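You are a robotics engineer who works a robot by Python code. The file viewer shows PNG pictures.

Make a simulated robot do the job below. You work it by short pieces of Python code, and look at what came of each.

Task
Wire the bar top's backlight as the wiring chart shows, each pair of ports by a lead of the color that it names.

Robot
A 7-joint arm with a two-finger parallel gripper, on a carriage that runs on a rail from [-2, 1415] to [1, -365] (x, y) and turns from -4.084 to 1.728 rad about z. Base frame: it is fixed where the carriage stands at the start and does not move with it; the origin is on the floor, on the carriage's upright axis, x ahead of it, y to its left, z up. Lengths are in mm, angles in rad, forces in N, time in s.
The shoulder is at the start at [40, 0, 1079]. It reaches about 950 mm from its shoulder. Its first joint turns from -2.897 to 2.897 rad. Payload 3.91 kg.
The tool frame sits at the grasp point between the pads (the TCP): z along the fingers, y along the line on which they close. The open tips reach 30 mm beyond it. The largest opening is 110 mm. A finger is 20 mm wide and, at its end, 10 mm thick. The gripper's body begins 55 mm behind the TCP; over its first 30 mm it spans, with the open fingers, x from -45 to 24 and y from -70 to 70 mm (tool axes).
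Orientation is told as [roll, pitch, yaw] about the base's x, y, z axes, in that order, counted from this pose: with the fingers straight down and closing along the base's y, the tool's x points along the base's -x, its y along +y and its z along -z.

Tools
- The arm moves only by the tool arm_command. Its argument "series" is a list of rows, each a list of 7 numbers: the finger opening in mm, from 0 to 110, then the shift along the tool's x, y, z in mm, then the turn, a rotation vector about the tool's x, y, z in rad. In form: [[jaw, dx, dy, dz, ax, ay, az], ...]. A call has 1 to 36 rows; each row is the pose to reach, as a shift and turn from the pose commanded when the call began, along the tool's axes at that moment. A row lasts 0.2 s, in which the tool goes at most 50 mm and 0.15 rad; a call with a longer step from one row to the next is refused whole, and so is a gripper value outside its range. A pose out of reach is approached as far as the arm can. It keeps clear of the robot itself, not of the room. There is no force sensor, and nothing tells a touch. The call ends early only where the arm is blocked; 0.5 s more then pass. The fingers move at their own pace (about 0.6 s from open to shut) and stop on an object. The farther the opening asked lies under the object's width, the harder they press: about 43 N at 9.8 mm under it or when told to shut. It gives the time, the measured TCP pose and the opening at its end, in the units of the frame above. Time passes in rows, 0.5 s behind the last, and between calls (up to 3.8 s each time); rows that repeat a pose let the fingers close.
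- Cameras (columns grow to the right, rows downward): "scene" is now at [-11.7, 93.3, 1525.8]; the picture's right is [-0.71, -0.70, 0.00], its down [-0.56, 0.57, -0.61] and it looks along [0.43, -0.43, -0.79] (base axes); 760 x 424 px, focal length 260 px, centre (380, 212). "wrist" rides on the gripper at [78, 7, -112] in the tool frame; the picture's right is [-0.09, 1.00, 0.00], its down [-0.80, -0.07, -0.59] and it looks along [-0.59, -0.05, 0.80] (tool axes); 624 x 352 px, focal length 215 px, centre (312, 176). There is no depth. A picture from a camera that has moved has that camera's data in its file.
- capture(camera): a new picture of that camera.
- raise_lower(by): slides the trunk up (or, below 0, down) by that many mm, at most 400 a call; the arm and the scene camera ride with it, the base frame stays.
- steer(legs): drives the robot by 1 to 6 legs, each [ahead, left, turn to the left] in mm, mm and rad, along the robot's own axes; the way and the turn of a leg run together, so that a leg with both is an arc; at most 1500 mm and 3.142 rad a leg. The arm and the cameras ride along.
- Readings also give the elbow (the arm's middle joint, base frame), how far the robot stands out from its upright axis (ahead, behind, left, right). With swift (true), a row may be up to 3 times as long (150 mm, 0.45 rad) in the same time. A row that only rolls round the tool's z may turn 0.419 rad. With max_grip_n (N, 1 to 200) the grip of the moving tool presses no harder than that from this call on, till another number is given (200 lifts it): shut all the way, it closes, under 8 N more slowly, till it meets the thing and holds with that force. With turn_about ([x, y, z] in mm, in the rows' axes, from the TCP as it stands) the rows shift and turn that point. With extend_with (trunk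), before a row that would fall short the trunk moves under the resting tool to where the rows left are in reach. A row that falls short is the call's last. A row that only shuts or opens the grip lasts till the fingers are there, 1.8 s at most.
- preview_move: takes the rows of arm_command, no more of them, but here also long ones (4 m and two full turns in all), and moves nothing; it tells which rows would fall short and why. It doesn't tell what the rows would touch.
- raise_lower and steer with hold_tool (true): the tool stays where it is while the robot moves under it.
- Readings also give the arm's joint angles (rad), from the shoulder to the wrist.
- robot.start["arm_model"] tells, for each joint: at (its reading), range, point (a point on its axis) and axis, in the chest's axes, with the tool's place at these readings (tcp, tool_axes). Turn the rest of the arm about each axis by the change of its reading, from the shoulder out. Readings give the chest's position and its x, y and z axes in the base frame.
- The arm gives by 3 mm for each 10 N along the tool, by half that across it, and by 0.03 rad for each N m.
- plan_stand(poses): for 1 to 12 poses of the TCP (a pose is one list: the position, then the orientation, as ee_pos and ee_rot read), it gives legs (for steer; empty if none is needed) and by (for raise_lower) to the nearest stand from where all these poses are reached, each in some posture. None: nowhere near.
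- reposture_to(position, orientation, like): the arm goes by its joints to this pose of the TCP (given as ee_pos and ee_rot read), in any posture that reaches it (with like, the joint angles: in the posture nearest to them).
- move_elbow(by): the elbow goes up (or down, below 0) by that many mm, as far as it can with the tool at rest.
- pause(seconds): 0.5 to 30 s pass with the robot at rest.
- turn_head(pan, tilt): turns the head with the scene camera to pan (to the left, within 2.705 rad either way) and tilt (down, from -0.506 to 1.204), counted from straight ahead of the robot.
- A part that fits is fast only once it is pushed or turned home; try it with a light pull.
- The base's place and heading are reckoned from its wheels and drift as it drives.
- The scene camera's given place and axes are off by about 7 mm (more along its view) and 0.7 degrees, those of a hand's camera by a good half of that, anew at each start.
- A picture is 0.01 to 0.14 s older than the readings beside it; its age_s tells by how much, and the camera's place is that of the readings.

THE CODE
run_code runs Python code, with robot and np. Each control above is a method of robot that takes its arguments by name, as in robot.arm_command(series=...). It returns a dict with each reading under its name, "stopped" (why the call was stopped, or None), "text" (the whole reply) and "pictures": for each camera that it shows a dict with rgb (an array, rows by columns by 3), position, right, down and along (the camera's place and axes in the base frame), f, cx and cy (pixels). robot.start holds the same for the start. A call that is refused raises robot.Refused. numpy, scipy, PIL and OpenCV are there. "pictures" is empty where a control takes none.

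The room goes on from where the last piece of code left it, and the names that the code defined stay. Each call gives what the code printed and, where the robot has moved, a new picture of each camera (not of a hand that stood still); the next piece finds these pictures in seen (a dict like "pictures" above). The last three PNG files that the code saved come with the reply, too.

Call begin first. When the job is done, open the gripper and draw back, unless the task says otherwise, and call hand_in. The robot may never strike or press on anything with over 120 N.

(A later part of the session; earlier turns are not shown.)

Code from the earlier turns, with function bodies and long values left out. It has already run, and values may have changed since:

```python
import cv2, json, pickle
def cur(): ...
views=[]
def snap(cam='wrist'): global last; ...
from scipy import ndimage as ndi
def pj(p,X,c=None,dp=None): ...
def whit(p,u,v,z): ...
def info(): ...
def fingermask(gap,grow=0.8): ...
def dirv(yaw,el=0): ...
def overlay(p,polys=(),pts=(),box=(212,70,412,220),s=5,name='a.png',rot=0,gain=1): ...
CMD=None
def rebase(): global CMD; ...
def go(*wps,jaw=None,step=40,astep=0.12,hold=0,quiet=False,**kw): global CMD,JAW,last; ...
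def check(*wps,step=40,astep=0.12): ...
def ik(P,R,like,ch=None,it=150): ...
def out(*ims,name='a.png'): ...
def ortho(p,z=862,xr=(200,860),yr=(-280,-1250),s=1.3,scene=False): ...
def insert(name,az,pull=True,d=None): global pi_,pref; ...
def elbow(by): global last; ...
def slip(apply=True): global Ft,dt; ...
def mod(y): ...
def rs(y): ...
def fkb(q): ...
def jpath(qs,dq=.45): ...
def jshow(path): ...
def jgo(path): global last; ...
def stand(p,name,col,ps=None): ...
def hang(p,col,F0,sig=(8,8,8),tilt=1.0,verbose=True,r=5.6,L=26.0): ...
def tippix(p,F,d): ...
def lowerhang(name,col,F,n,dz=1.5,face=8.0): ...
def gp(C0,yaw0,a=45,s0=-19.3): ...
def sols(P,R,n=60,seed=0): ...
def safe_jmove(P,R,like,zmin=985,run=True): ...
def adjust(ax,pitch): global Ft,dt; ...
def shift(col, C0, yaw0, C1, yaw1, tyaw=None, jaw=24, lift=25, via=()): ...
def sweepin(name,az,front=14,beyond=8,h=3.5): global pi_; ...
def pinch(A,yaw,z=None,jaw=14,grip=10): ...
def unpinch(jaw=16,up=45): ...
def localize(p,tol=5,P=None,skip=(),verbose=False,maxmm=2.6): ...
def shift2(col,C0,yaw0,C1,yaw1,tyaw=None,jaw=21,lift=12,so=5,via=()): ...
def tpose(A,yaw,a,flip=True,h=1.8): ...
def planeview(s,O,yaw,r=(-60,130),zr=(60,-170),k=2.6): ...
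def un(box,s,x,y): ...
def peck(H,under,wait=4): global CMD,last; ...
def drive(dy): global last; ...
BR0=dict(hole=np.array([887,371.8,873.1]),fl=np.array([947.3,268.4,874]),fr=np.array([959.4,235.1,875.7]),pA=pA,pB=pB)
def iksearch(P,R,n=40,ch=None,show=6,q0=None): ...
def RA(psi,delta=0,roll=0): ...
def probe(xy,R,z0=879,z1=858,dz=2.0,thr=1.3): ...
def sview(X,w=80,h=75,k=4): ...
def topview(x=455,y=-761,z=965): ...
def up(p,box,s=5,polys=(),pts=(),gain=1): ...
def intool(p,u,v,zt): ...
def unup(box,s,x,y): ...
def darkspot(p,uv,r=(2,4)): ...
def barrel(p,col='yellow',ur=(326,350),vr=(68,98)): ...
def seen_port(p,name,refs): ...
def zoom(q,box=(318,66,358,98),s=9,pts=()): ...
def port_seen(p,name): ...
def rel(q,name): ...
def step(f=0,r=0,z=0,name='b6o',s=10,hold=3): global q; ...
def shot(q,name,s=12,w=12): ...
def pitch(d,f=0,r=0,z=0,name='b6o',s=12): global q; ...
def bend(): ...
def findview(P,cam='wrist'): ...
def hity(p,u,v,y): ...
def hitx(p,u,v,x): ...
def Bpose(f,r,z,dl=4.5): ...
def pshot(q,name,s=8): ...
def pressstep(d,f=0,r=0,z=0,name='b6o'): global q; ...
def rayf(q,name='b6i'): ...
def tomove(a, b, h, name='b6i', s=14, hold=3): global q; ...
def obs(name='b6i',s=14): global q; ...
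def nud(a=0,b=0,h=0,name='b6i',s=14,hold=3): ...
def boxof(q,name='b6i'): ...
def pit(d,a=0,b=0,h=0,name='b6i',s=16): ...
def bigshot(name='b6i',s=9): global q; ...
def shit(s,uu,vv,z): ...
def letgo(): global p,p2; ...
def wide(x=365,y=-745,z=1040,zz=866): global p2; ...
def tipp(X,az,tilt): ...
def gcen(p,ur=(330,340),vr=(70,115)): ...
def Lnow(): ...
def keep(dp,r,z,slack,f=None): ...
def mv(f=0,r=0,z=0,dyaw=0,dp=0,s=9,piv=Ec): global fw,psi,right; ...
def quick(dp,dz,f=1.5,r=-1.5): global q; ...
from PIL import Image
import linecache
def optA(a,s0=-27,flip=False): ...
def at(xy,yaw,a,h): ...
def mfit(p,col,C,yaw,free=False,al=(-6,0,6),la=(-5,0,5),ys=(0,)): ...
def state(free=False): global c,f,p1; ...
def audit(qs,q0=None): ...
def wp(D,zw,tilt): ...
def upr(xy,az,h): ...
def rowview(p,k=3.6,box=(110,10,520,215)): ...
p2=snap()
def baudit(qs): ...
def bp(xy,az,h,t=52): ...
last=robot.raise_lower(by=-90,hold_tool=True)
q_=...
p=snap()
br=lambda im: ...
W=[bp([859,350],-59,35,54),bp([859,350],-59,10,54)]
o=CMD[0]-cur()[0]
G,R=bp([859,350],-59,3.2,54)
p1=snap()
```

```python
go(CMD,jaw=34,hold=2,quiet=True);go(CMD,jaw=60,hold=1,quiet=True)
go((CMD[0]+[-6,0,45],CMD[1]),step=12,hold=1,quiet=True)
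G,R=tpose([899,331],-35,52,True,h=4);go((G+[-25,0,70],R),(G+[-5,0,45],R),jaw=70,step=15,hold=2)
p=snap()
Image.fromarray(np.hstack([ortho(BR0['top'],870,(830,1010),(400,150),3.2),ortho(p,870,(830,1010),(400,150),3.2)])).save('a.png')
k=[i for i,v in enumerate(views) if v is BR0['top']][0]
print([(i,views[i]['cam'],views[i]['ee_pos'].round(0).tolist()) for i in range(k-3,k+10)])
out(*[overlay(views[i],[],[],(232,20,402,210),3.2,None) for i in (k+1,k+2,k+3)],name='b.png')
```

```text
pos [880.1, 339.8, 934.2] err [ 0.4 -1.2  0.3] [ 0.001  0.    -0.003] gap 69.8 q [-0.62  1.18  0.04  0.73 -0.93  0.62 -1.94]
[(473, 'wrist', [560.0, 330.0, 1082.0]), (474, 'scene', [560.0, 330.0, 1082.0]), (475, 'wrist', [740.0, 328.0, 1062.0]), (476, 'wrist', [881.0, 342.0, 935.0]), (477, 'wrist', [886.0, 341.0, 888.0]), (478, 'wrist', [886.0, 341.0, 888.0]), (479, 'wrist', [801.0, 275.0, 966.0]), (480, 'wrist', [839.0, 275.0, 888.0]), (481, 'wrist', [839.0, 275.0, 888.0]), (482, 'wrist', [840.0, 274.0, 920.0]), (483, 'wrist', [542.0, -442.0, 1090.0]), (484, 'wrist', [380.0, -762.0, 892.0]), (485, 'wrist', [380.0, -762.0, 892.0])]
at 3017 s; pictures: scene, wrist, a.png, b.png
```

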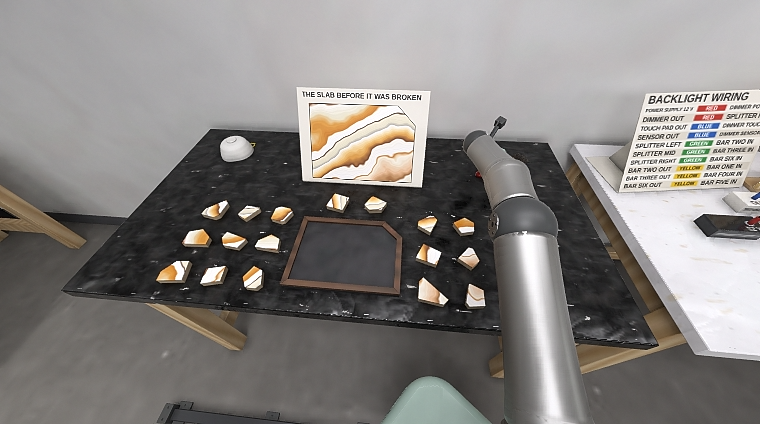

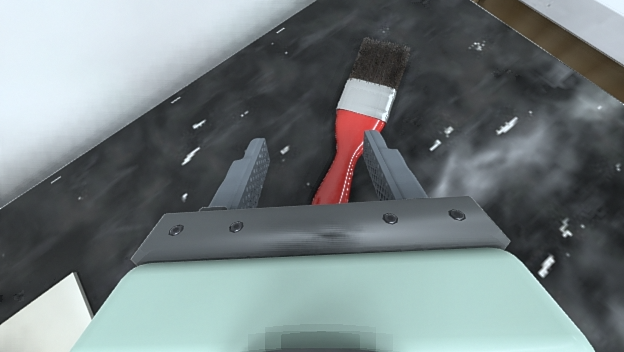

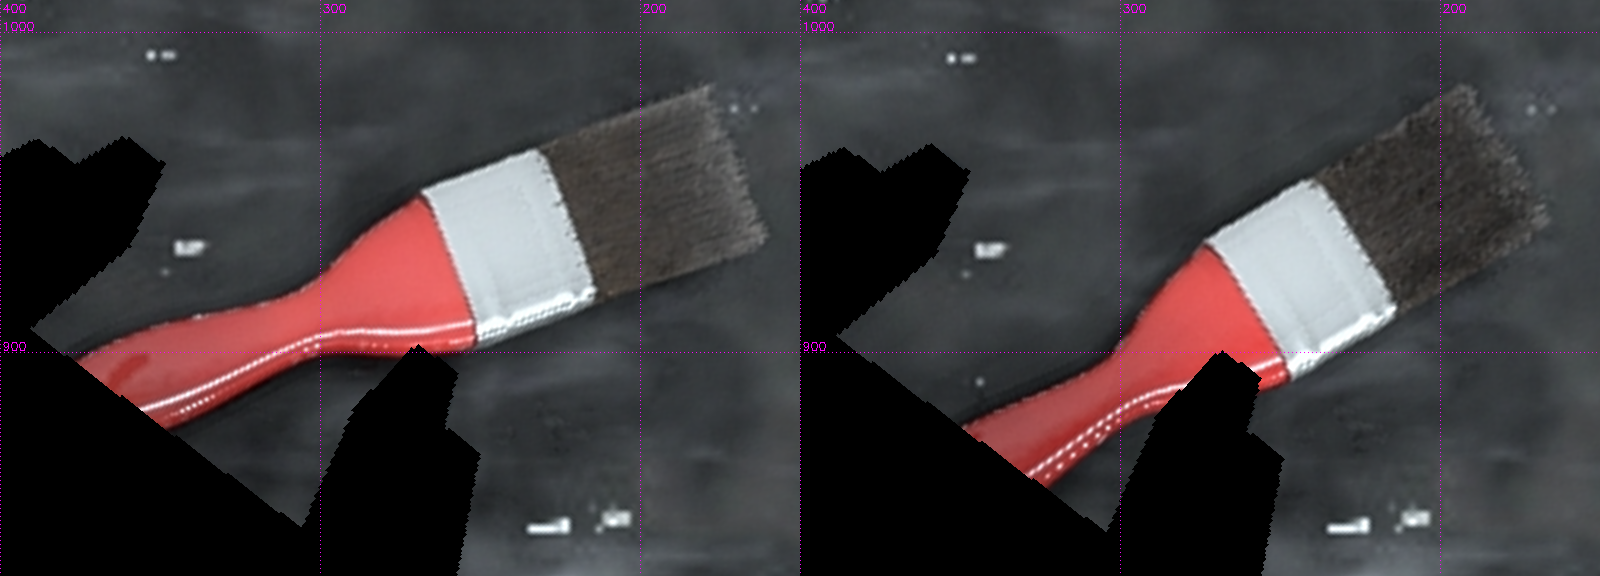

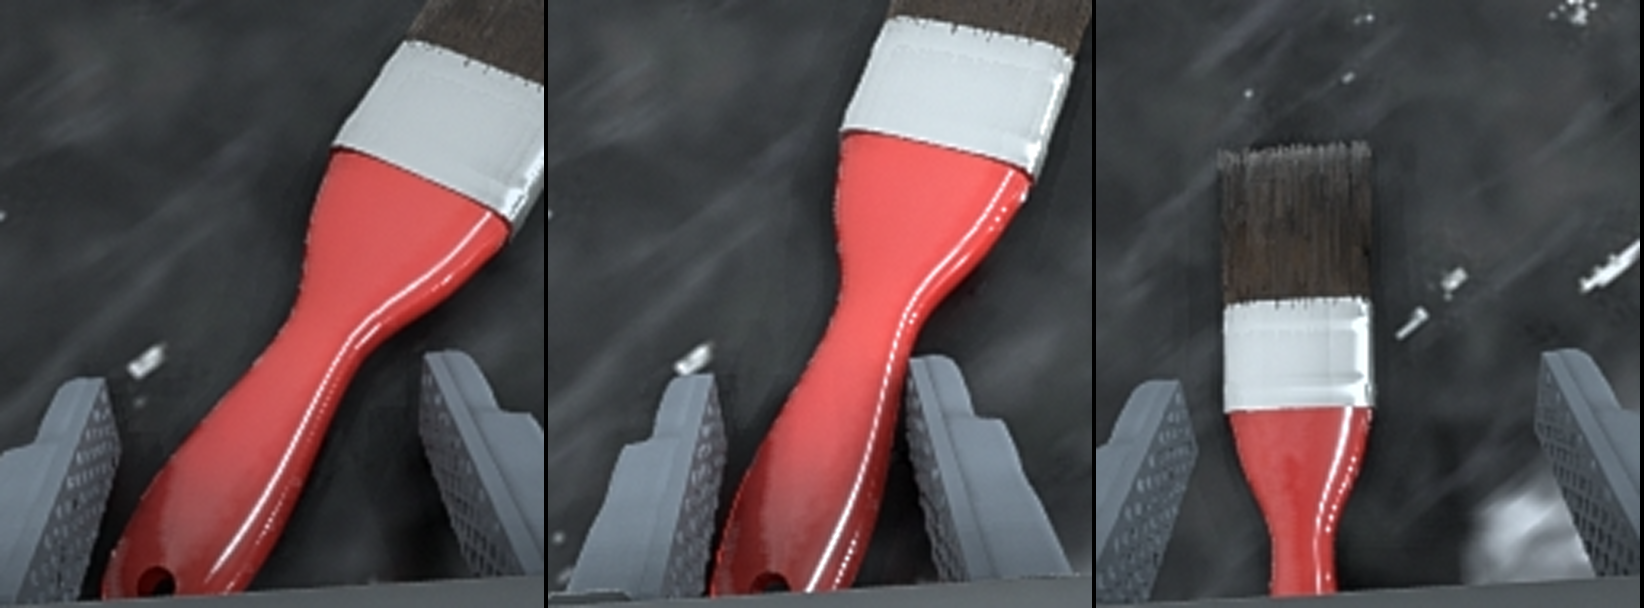

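```python
print(len(views))
idx=[]
for i,v in enumerate(views):
    if i<473 or v['cam']!='wrist': continue
    im=v['rgb'][:205].astype(int);m=(im[...,0]>90)&(im[...,0]>2.0*im[...,1])&(im[...,0]>2.0*im[...,2])
    if m.sum()>900: idx.append(i)
print(len(idx),idx)
sel=[idx[int(round(j))] for j in np.linspace(0,len(idx)-1,30)]
T=[]
for i in sel:
    t=cv2.resize(views[i]['rgb'][:205,112:512],None,fx=.8,fy=.8,interpolation=cv2.INTER_AREA).copy();cv2.putText(t,str(i),(3,15),0,.55,(255,0,255),2);T.append(t)
Image.fromarray(np.vstack([np.hstack(T[r*5:r*5+5]) for r in range(6)])).save('a.png')
```

```text
1212
377 [475, 476, 477, 478, 479, 480, 481, 482, 483, 485, 486, 487, 488, 489, 498, 500, 502, 504, 507, 509, 510, 656, 657, 662, 664, 665, 671, 672, 673, 683, 685, 686, 687, 693, 694, 695, 696, 697, 700, 701, 716, 717, 718, 719, 720, 721, 722, 723, 724, 725, 726, 727, 728, 729, 730, 731, 732, 733, 734, 735, 736, 737, 738, 739, 740, 741, 742, 743, 744, 745, 746, 747, 748, 749, 750, 751, 752, 753, 754, 755, 756, 757, 758, 759, 760, 761, 762, 763, 764, 765, 766, 767, 768, 769, 770, 771, 772, 773, 774, 775, 776, 777, 779, 780, 782, 783, 784, 785, 786, 809, 810, 811, 812, 819, 820, 821, 822, 823, 824, 835, 836, 837, 838, 841, 843, 844, 845, 846, 850, 851, 852, 853, 854, 855, 856, 858, 859, 862, 863, 864, 867, 868, 869, 870, 873, 874, 875, 876, 877, 878, 879, 880, 881, 884, 885, 886, 887, 888, 891, 892, 893, 894, 895, 898, 899, 901, 903, 905, 907, 909, 911, 913, 919, 920, 921, 922, 923, 924, 925, 926, 927, 928, 929, 930, 931, 932, 933, 934, 935, 937, 938, 939, 940, 941, 942, 943, 944, 946, 947, 948, 950, 951, 952, 953, 954, 956, 957, 958, 959, 961, 962, 963, 964, 965, 966, 967, 968, 969, 970, 971, 972, 973, 974, 975, 976, 977, 978, 979, 980, 981, 982, 984, 985, 986, 987, 988, 989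, 990, 991, 993, 994, 995, 996, 998, 999, 1000, 1001, 1003, 1004, 1005, 1006, 1008, 1009, 1010, 1011, 1012, 1013, 1014, 1015, 1016, 1017, 1018, 1019, 1020, 1021, 1022, 1023, 1024, 1025, 1026, 1027, 1028, 1029, 1031, 1032, 1033, 1034, 1035, 1036, 1037, 1038, 1039, 1041, 1043, 1045, 1047, 1048, 1049, 1050, 1052, 1053, 1054, 1055, 1057, 1060, 1062, 1063, 1064, 1065, 1066, 1067, 1069, 1070, 1071, 1073, 1075, 1076, 1077, 1078, 1079, 1080, 1081, 1082, 1083, 1084, 1085, 1088, 1089, 1090, 1091, 1092, 1093, 1095, 1117, 1118, 1144, 1145, 1147, 1150, 1153, 1156, 1157, 1158, 1159, 1160, 1161, 1162, 1163, 1164, 1165, 1166, 1167, 1168, 1169, 1170, 1171, 1172, 1173, 1174, 1176, 1177, 1178, 1179, 1182, 1183, 1184, 1185, 1186, 1187, 1188, 1189, 1190, 1191, 1192, 1194, 1196, 1197, 1198, 1200, 1201, 1202, 1203, 1204, 1206, 1207, 1209, 1211]
at 3017 s; pictures: a.png
```

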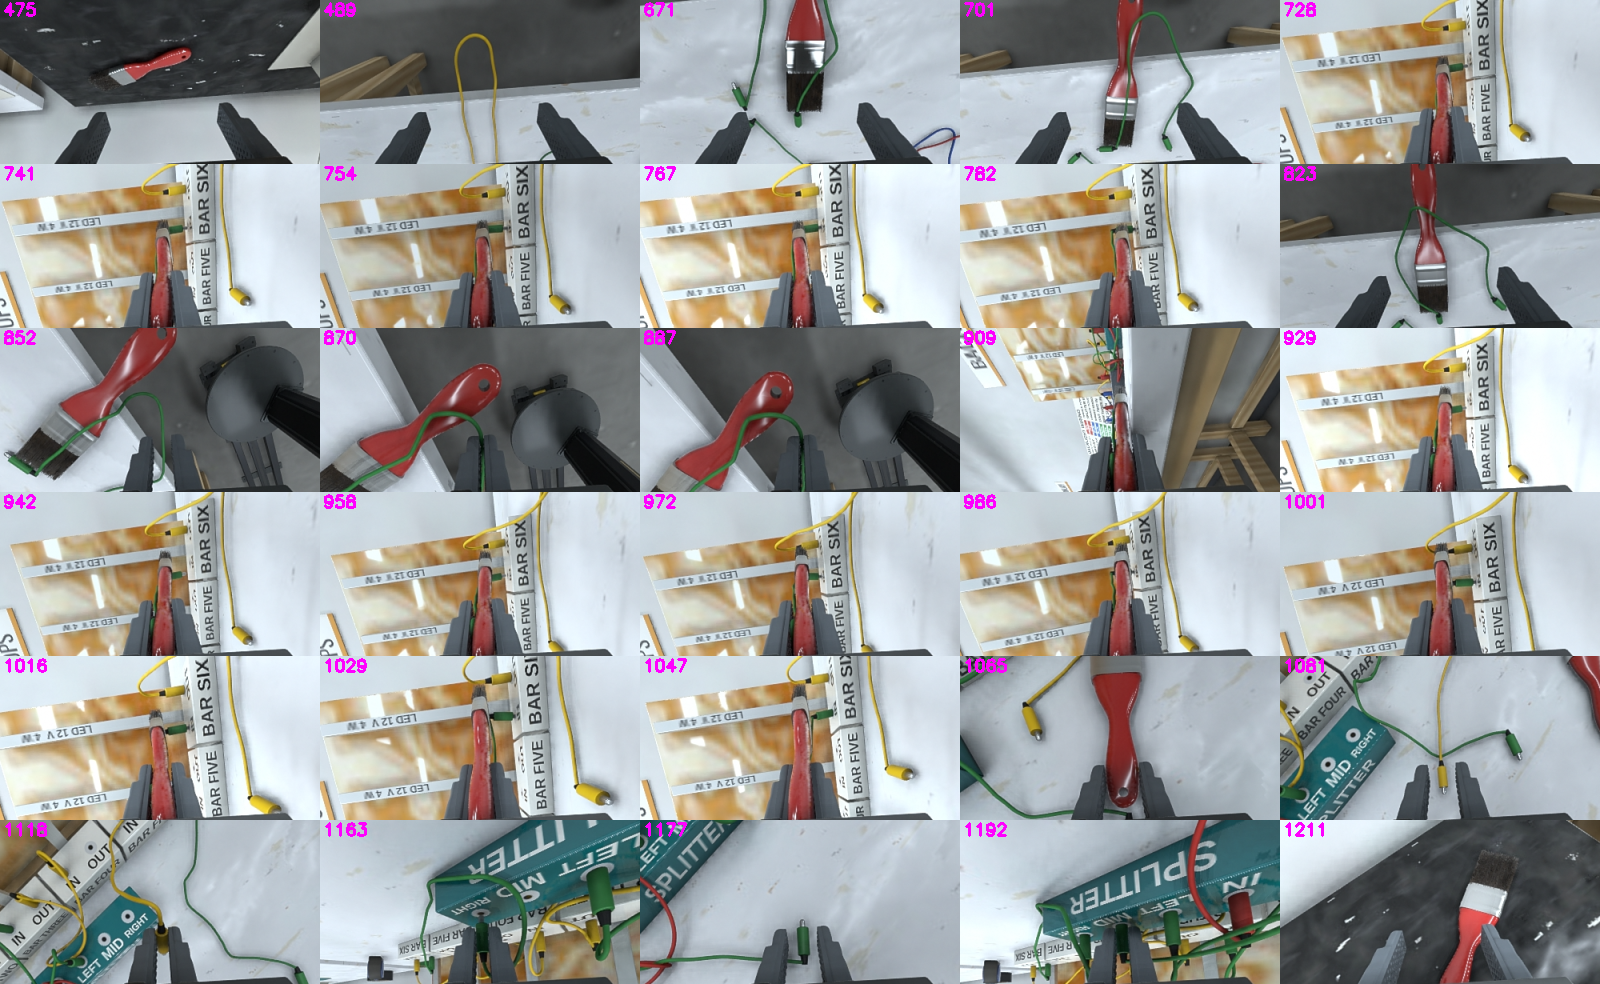

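```python
def brushcrop(i,k=4.0):
    v=views[i];im=v['rgb'].astype(float)
    return v
T=[]
for i,box in [(479,(260,40,360,200)),(480,(260,0,380,160)),(486,(240,0,380,210)),(671,(250,0,370,160)),(823,(240,60,350,200)),(1063,(260,0,370,120)),(1202,(265,0,365,110)),(1211,(325,25,425,130))]:
    v=views[i];x0,y0,x1,y1=box;t=v['rgb'][y0:y1,x0:x1].astype(float)/255;t=(t**.55*255).astype(np.uint8);k=430/(y1-y0)
    t=cv2.resize(t,None,fx=k,fy=k,interpolation=cv2.INTER_CUBIC)[:430].copy();cv2.putText(t,str(i),(3,15),0,.55,(255,0,255),2);T.append(t)
rows=[np.hstack(T[:4]),np.hstack(T[4:])];w=max(r.shape[1] for r in rows)
Image.fromarray(np.vstack([np.pad(r,((0,4),(0,w-r.shape[1]),(0,0))) for r in rows])).save('a.png')
```

```text
at 3017 s; pictures: a.png
```

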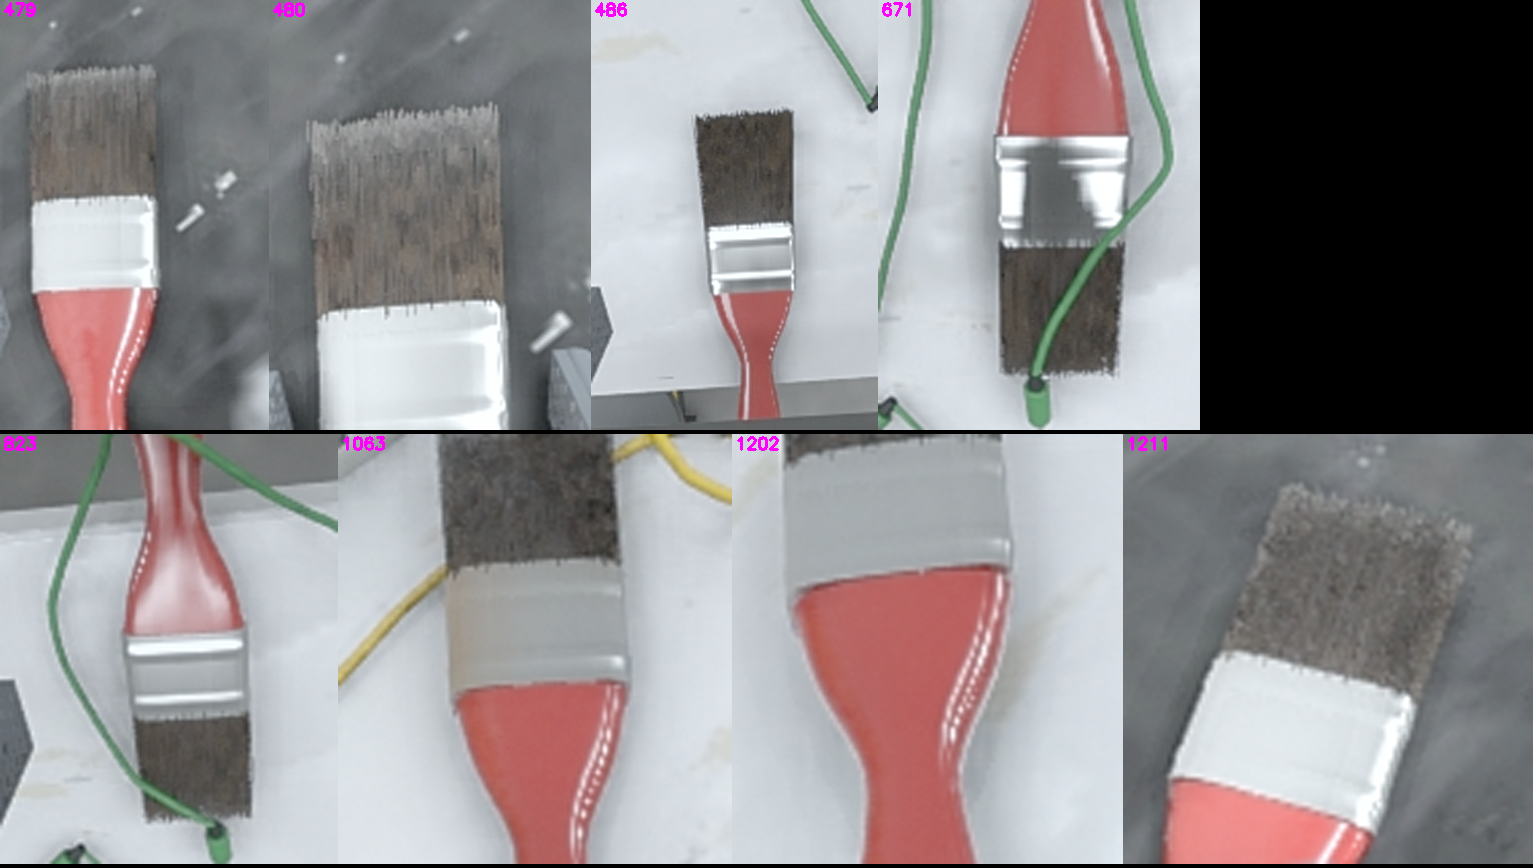

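```python
T=[]
def crop(i,box,H=430,g=.7):
    v=views[i];x0,y0,x1,y1=box;t=v['rgb'][y0:y1,x0:x1].astype(float)/255;t=(t**g*255).astype(np.uint8);k=H/(y1-y0)
    t=cv2.resize(t,None,fx=k,fy=k,interpolation=cv2.INTER_CUBIC)[:H].copy();cv2.putText(t,str(i),(3,15),0,.55,(255,0,255),2);return t
for i in range(1050,1062): print(i,views[i]['cam'],views[i]['ee_pos'].round(0),views[i]['gap'])
T=[crop(477,(250,130,340,210)),crop(478,(270,130,350,210)),crop(870,(250,30,360,130)),crop(1047,(280,90,350,210)),crop(929,(280,90,350,210)),crop(1055,(440,10,600,130)),crop(1066,(285,125,350,200)),crop(1202,(285,125,350,200))]
rows=[np.hstack(T[:4]),np.hstack(T[4:])];w=max(r.shape[1] for r in rows)
Image.fromarray(np.vstack([np.pad(r,((0,4),(0,w-r.shape[1]),(0,0))) for r in rows])).save('a.png')
```

```text
1050 wrist [  607. -1015.   968.] 14.4
1051 scene [  607. -1015.   968.] 14.4
1052 wrist [  615. -1017.   968.] 14.4
1053 wrist [  611. -1016.   948.] 14.4
1054 wrist [  611. -1015.   947.] 17.5
1055 wrist [  593. -1016.   950.] 17.5
1056 scene [  593. -1016.   950.] 17.5
1057 wrist [  593. -1016.   950.] 17.5
1058 scene [  593. -1016.   950.] 17.5
1059 scene [  593. -1016.   950.] 17.5
1060 wrist [  522. -1022.   961.] 34.5
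1061 scene [  522. -1022.   961.] 34.5
at 3017 s; pictures: a.png
```

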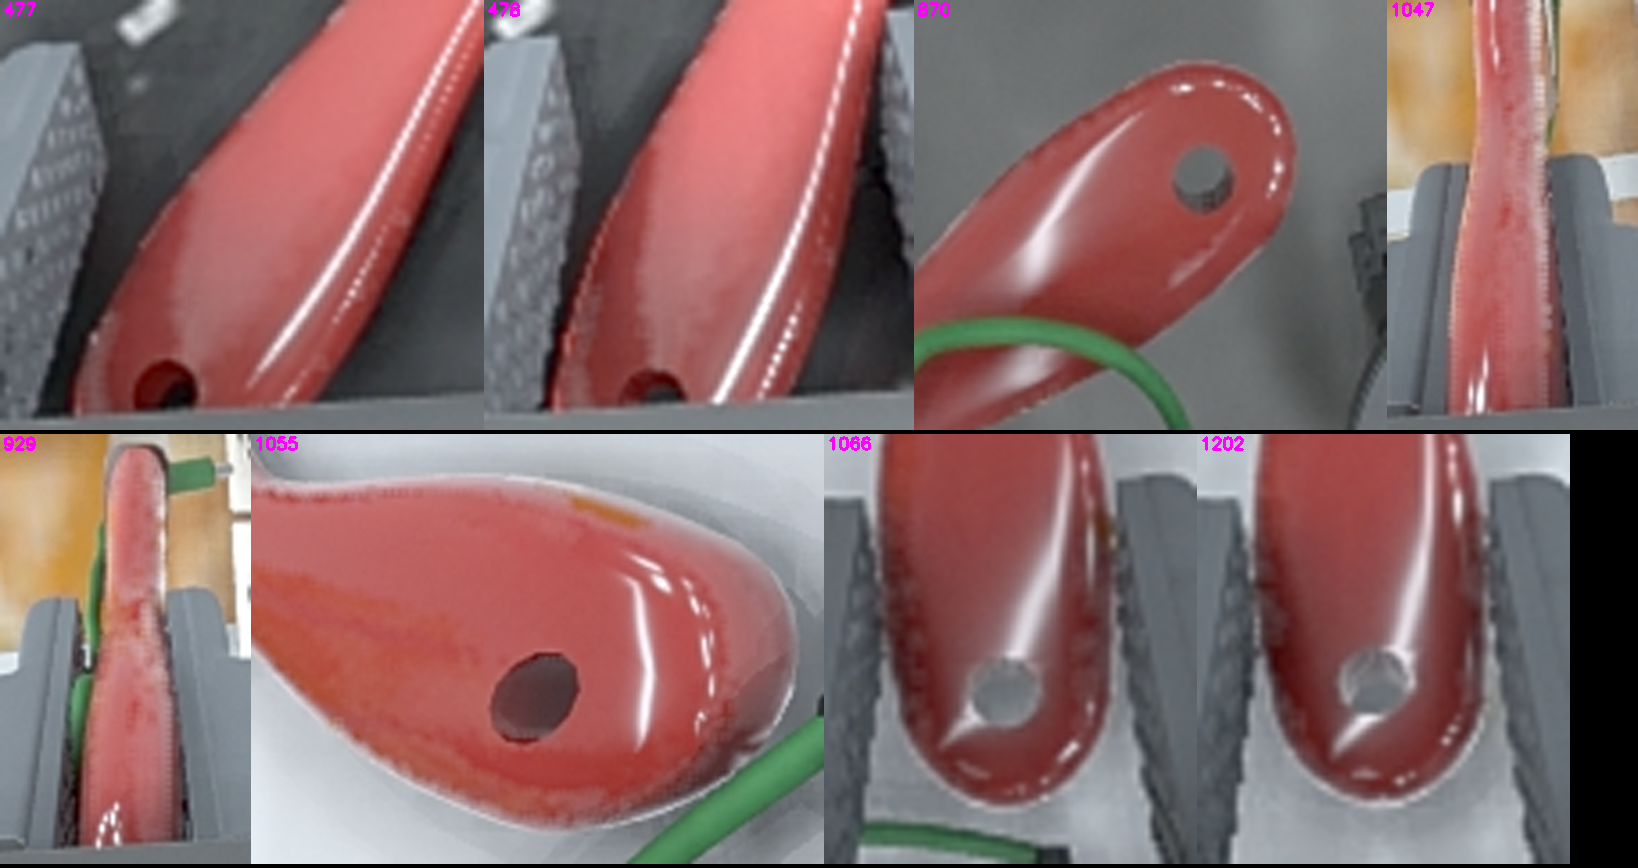

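```python
def flat(i,c,yaw,z=874,k=7,al=(-18,62),g=.55):
    v=views[i];s=np.arange(al[1],al[0],-1/k);t=np.arange(29,-29,-1/k);S_,T_=np.meshgrid(s,t,indexing='ij')
    X=np.r_[c,z]+S_[...,None]*dirv(yaw)+T_[...,None]*dirv(yaw+90);uv=pj(v,X).astype(np.float32)-.5
    im=cv2.remap(v['rgb'],uv[...,0],uv[...,1],cv2.INTER_CUBIC).astype(float)/255;im=(im**g*255).astype(np.uint8).copy();cv2.putText(im,str(i),(3,15),0,.55,(255,0,255),2);return im
def edge(i,u,v,z=874): return whit(views[i],u,v,z)[:2]
G,R=tpose([915,270],-38,56,True,h=22);check((G,R));go((G,R),jaw=90,step=12,hold=2);p=snap();iN=len(views)-1
out(flat(480,edge(480,315,113),-36),flat(476,[945,222],-70),flat(1211,[934,228],-59),flat(iN,[934,228],-59))
```

```text
every row is in reach
pos [899.0, 280.6, 905.4] err [-0.8 -1.3 -0.2] [0.002 0.    0.001] gap 89.4 q [-0.56  1.37  0.03  0.46 -0.93  0.63 -1.99]
at 3018 s; pictures: scene, wrist, a.png
```

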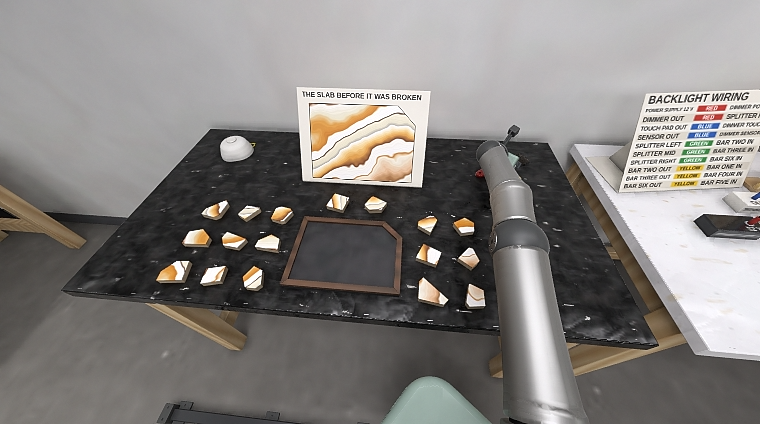

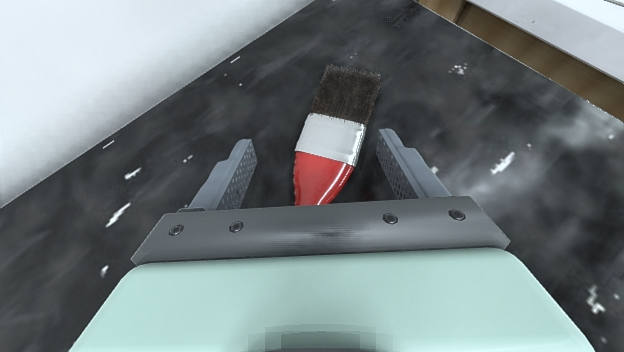

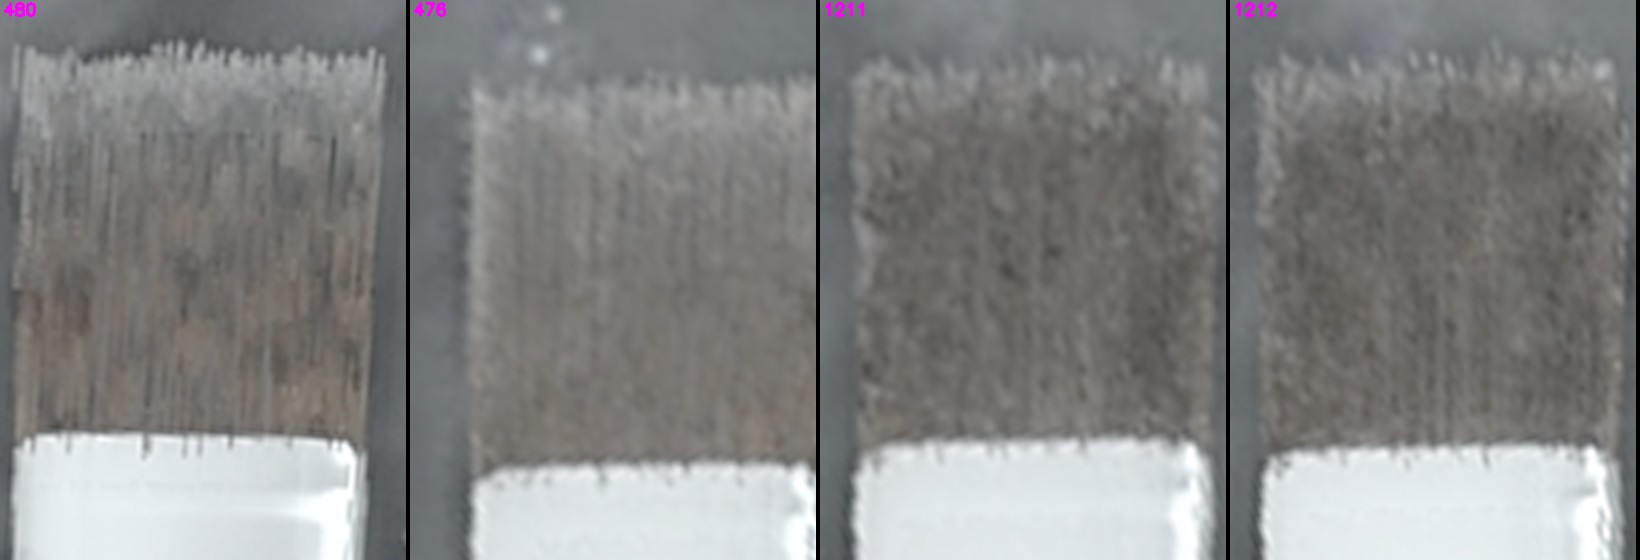

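```python
def locate(i):
    v=views[i];xs=np.arange(250,800,1.);ys=np.arange(-1400,-600,1.);X,Y=np.meshgrid(xs,ys,indexing='ij');P_=np.stack([X,Y,0*X+868],-1)
    uv=pj(v,P_).astype(np.float32)-.5;im=cv2.remap(v['rgb'],uv[...,0],uv[...,1],cv2.INTER_LINEAR,borderValue=(255,255,255)).astype(int)
    fm=cv2.remap(fingermask(v['gap']).astype(np.uint8),uv[...,0],uv[...,1],cv2.INTER_NEAREST,borderValue=1)>0
    red=(im[...,0]>80)&(im[...,0]>1.8*im[...,1])&~fm;dark=(im.max(2)<70)&~fm&(X>325)
    lab,n=ndi.label(ndi.binary_opening(dark,iterations=4));L=[(abs((lab==j).sum()-2700),j) for j in range(1,n+1)]
    if not L: return None
    m=lab==min(L)[1];cb=np.array([X[m].mean(),Y[m].mean()])
    lab,n=ndi.label(red);j=np.argmax(np.bincount(lab.ravel())[1:])+1;m2=lab==j;cr=np.array([X[m2].mean(),Y[m2].mean()])
    d=cb-cr;return cb,np.degrees(np.arctan2(d[1],d[0])),m.sum()
T=[]
for i in [486,487,488,498,500,502,504,507,509,510,656,657,662,664,665,809,810,811,1070,1200,1201]:
    try: r=locate(i)
    except Exception as e: r=None
    print(i,views[i]['position'].round(0),r and (r[0].round(0),round(r[1]),r[2]))
    if r and 2000<r[2]<3600: T.append(flat(i,r[0],r[1],z=866,k=5,al=(-40,40),g=.6))
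T=T[:9]+T[-3:] if len(T)>12 else T
while len(T)%6: T.append(T[0]*0)
Image.fromarray(np.vstack([np.hstack(T[r*6:r*6+6]) for r in range(len(T)//6)])).save('a.png')
```

```text
486 [ 421. -764. 1132.] (array([ 451., -761.]), 1, np.int64(2785))
487 [ 422. -766. 1131.] (array([ 451., -761.]), 1, np.int64(2795))
488 [  221. -1005.  1101.] (array([ 446., -756.]), 4, np.int64(1719))
498 [ 240. -754. 1037.] (array([  772., -1366.]), -51, np.int64(2324))
500 [ 234. -755. 1019.] (array([  773., -1371.]), -51, np.int64(2020))
502 [ 238. -706. 1020.] (array([  767., -1360.]), -52, np.int64(2427))
504 [ 230. -755. 1021.] (array([  767., -1364.]), -51, np.int64(2178))
507 [ 352. -753. 1102.] (array([  776., -1371.]), -57, np.int64(1885))
509 [ 251. -723. 1086.] (array([  774., -1367.]), -54, np.int64(2220))
510 [ 250. -785. 1086.] (array([  772., -1375.]), -54, np.int64(1142))
656 [ 372. -857. 1094.] (array([ 681., -699.]), -128, np.int64(599))
657 [ 381. -986. 1028.] (array([ 463., -975.]), -55, np.int64(76))
662 [ 243. -733. 1038.] (array([  773., -1367.]), -52, np.int64(2345))
664 [ 250. -684. 1020.] (array([  773., -1366.]), -56, np.int64(2230))
665 [ 239. -733. 1021.] (array([  770., -1365.]), -52, np.int64(2400))
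809 [ 267. -757. 1122.] (array([ 430., -767.]), -2, np.int64(2783))
810 [ 267. -757. 1122.] (array([ 430., -766.]), -2, np.int64(2767))
811 [ 322. -764. 1047.] (array([ 430., -766.]), -2, np.int64(2868))
1070 [ 506. -977. 1097.] (array([  539., -1247.]), -42, np.int64(2878))
1200 [  371. -1088.  1062.] (array([  541., -1248.]), -46, np.int64(2403))
1201 [  373. -1089.  1019.] None
at 3018 s; pictures: a.png
```

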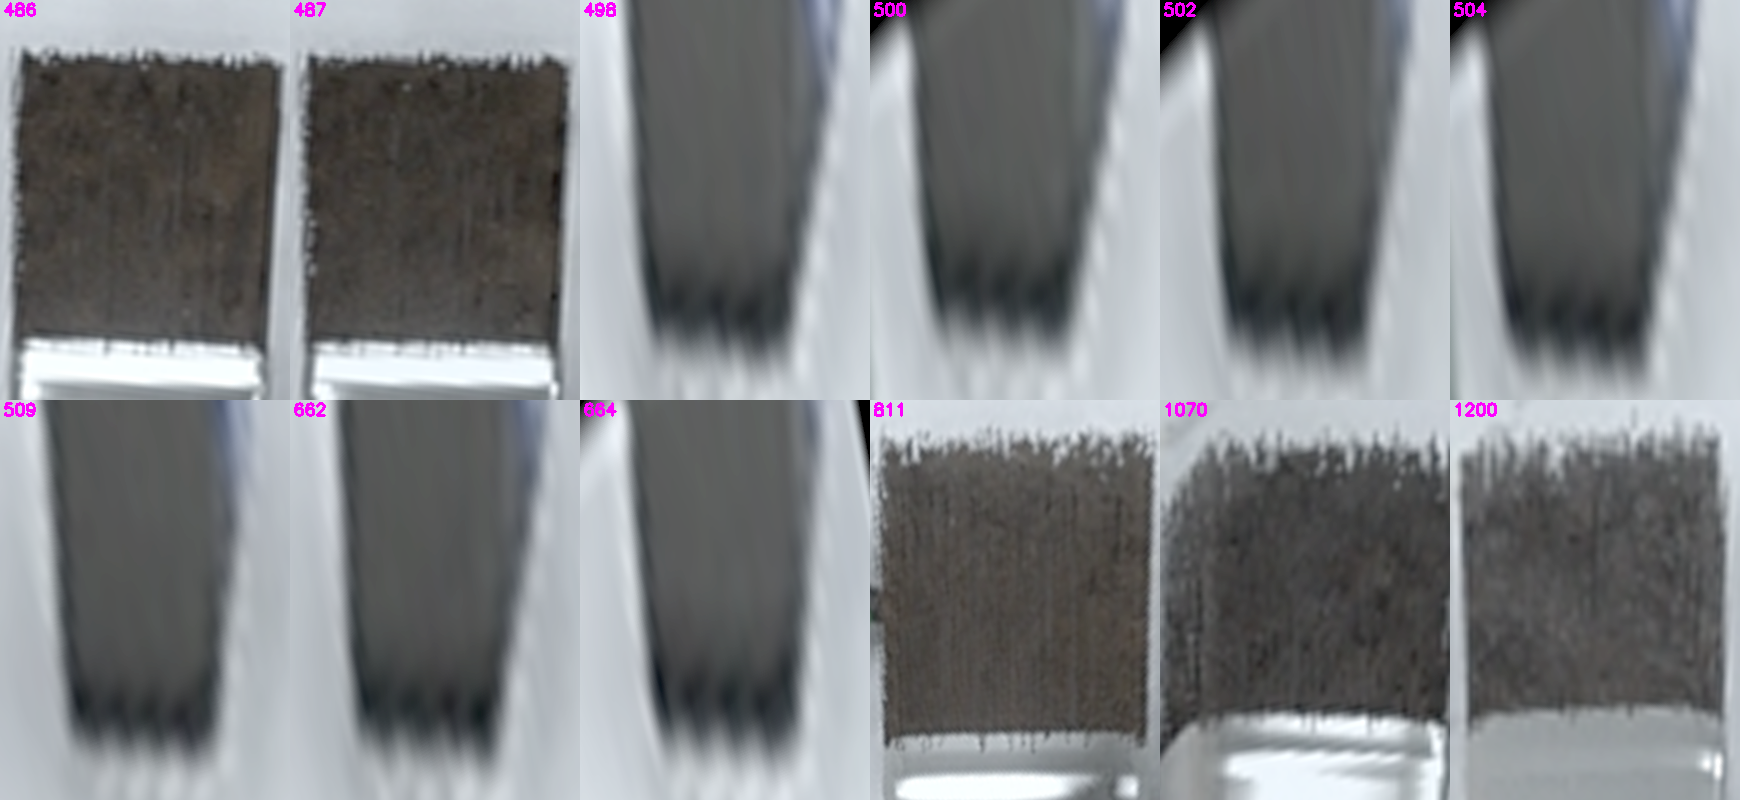

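```python
def strip(i,c,yaw,z=874.5,k=20):
    v=views[i];s=np.arange(4,-6,-1/k);t=np.arange(29,-29,-1/k);S_,T_=np.meshgrid(s,t,indexing='ij')
    X=np.r_[c,z]+S_[...,None]*dirv(yaw)+T_[...,None]*dirv(yaw+90);uv=pj(v,X).astype(np.float32)-.5
    im=cv2.remap(v['rgb'],uv[...,0],uv[...,1],cv2.INTER_CUBIC).copy();cv2.putText(im,str(i),(3,15),0,.55,(255,0,255),2);return im
c480=edge(480,315,113)
G,R=tpose([905,285],-48,56,True,h=18);check((G,R));go((G,R),jaw=100,step=8,hold=2);p=snap();iM=len(views)-1
L=[strip(480,c480,-36),strip(481,c480,-36),strip(811,np.array([430,-766])-dirv(-2)[:2]*27-[0,0],-2),strip(iN,[934,228]-dirv(-59)[:2]*1.5,-59),strip(iM,[934,228]-dirv(-59)[:2]*1.5,-59)]
Image.fromarray(np.vstack(L)).save('a.png')
```

```text
would fall short: row 2 (row 2: the arm is stretched; short by 5.0 mm and 0.052 rad; no clear posture reaches the last pose from here; it does with the tool turned by [-0.14, -0.401, 0.314] rad about the base axes; with extend_with the robot looks for a place from which the rows are in reach)
pos [893.9, 290.5, 901.0] err [ 1.8 -8.8 -0.6] [0.002 0.001 0.058] gap 99.7 q [-0.6   1.46  0.04  0.25 -0.9   0.81 -1.99]
at 3019 s; pictures: scene, wrist, a.png
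```

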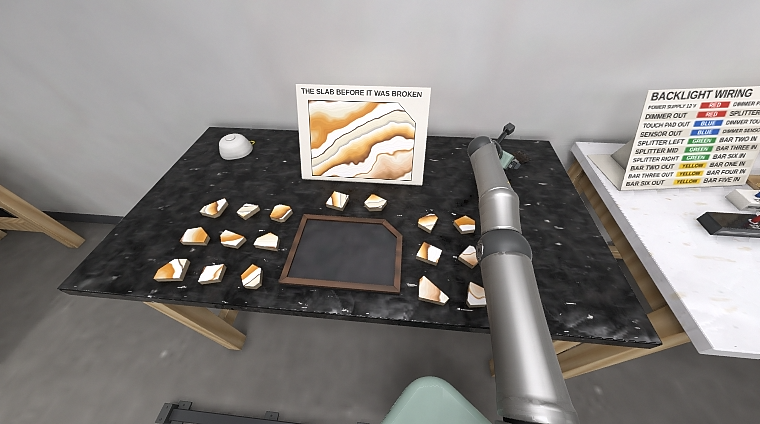

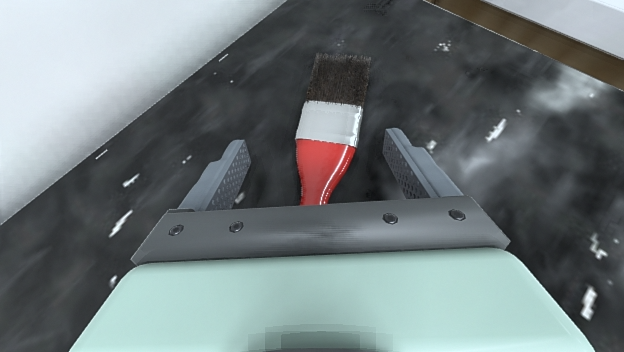

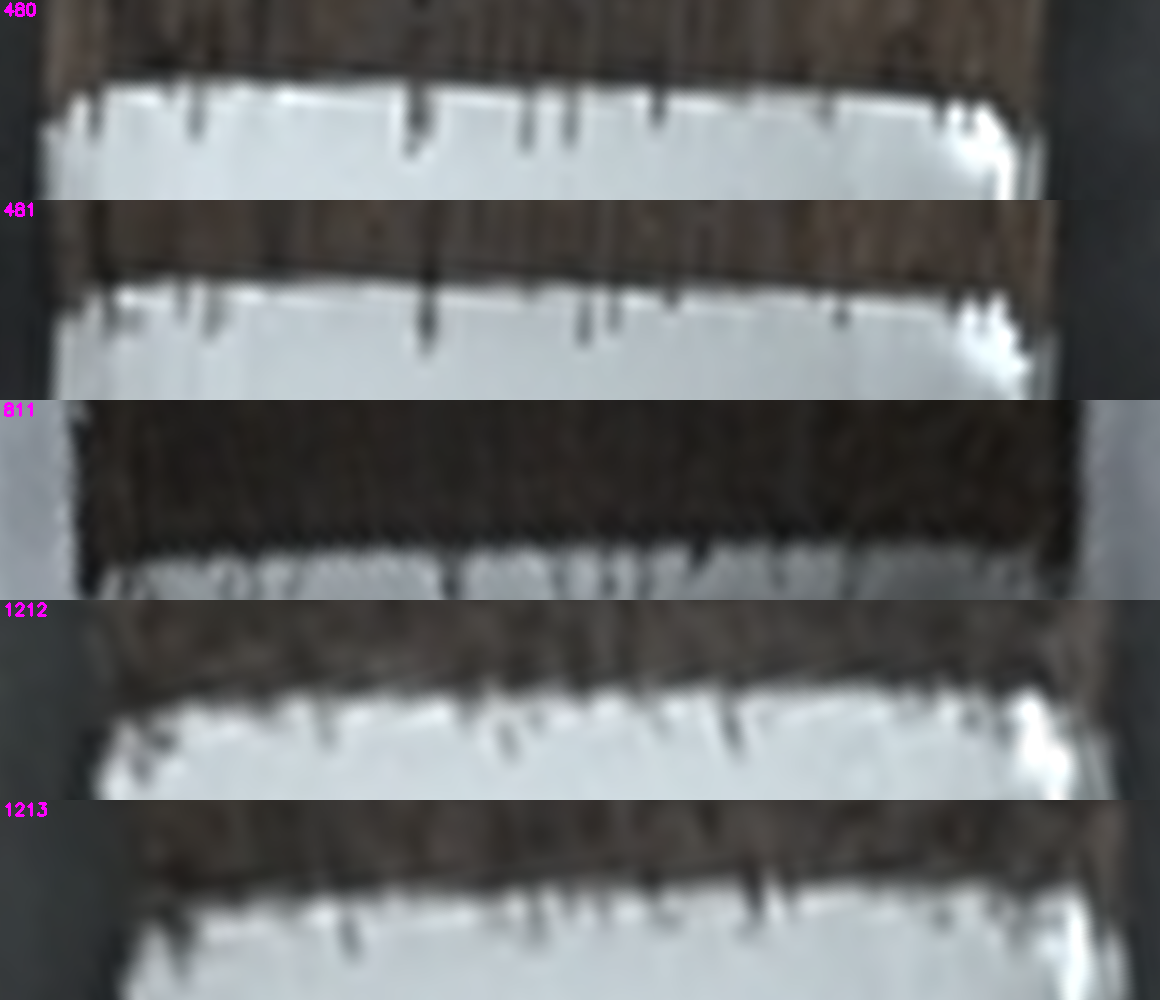

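```python
rebase();go((CMD[0]+[-30,15,70],CMD[1]),step=20,hold=1)
ks=sorted([k for k in linecache.cache if k.startswith('code')],key=lambda k:int(k[4:]))
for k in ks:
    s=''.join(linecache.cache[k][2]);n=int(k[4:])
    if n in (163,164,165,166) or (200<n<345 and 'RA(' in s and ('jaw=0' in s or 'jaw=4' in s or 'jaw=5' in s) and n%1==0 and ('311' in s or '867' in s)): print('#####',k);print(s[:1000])
```

```text
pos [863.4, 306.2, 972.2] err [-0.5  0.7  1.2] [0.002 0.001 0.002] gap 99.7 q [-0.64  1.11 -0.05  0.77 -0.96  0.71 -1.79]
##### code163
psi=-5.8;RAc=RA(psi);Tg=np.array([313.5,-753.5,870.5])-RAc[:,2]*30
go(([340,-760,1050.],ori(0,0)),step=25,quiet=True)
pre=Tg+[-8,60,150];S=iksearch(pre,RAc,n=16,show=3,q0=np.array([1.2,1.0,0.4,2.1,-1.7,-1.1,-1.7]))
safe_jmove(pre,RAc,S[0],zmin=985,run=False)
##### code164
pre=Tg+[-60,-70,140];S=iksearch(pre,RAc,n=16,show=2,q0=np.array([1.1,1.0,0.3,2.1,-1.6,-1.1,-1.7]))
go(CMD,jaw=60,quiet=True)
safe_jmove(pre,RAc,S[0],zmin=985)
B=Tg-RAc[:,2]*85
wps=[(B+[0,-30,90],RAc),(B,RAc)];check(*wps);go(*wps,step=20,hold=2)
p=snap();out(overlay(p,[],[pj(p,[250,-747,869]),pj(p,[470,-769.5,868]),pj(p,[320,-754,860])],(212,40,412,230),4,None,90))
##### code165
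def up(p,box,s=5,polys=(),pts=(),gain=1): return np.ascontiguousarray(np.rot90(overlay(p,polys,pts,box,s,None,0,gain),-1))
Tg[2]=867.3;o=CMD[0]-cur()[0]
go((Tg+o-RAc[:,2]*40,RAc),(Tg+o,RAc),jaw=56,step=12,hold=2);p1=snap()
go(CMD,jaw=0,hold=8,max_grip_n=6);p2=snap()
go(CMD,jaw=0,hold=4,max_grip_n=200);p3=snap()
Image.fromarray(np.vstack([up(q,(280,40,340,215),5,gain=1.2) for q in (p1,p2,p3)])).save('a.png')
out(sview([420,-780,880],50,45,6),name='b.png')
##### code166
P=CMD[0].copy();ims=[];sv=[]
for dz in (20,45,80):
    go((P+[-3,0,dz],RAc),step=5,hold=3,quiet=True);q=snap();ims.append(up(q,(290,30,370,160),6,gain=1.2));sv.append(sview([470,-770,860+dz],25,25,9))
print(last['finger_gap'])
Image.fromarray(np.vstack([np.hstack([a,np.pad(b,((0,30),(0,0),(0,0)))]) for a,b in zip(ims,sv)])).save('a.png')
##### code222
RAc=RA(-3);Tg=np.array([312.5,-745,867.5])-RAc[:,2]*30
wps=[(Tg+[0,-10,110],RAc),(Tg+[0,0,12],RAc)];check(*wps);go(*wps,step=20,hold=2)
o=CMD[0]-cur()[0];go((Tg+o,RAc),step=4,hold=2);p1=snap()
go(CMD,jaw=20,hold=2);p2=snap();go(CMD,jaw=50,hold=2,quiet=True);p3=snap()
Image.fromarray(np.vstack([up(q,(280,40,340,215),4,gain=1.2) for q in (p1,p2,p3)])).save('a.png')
at 3021 s; pictures: scene, wrist
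```

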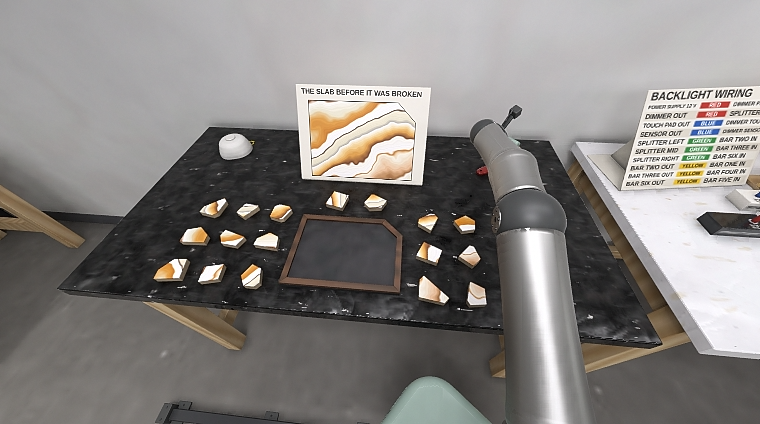

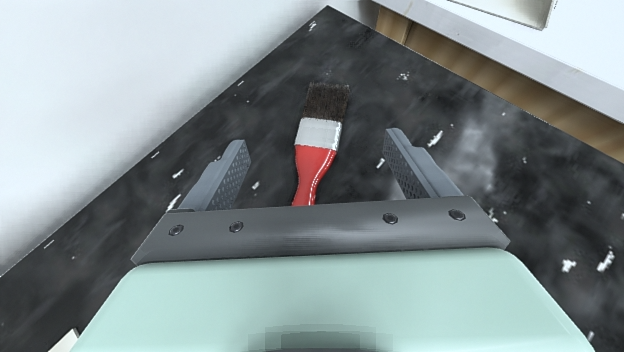

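```python
info()
W=[bp([850,350],-59,60,54),bp([859,350],-59,35,54)];check(*W,bp([859,350],-59,3,54))
go(*W,jaw=46,step=15,hold=2);p=snap()
out(overlay(p,[],[],(242,20,382,210),4,None),ortho(p,870,(820,990),(400,200),3.8))
```

```text
q [-0.641, 1.114, -0.047, 0.768, -0.965, 0.707, -1.794] elbow [387.3, 441.2, 1164.3] chest [-0.4, 471.1, 1027.6]
every row is in reach
pos [849.3, 366.7, 921.7] err [-0.2  0.9  2.4] [ 0.004 -0.002  0.   ] gap 45.7 q [-0.76  1.3  -0.08  0.51 -0.9   1.04 -1.65]
at 3023 s; pictures: scene, wrist, a.png
```

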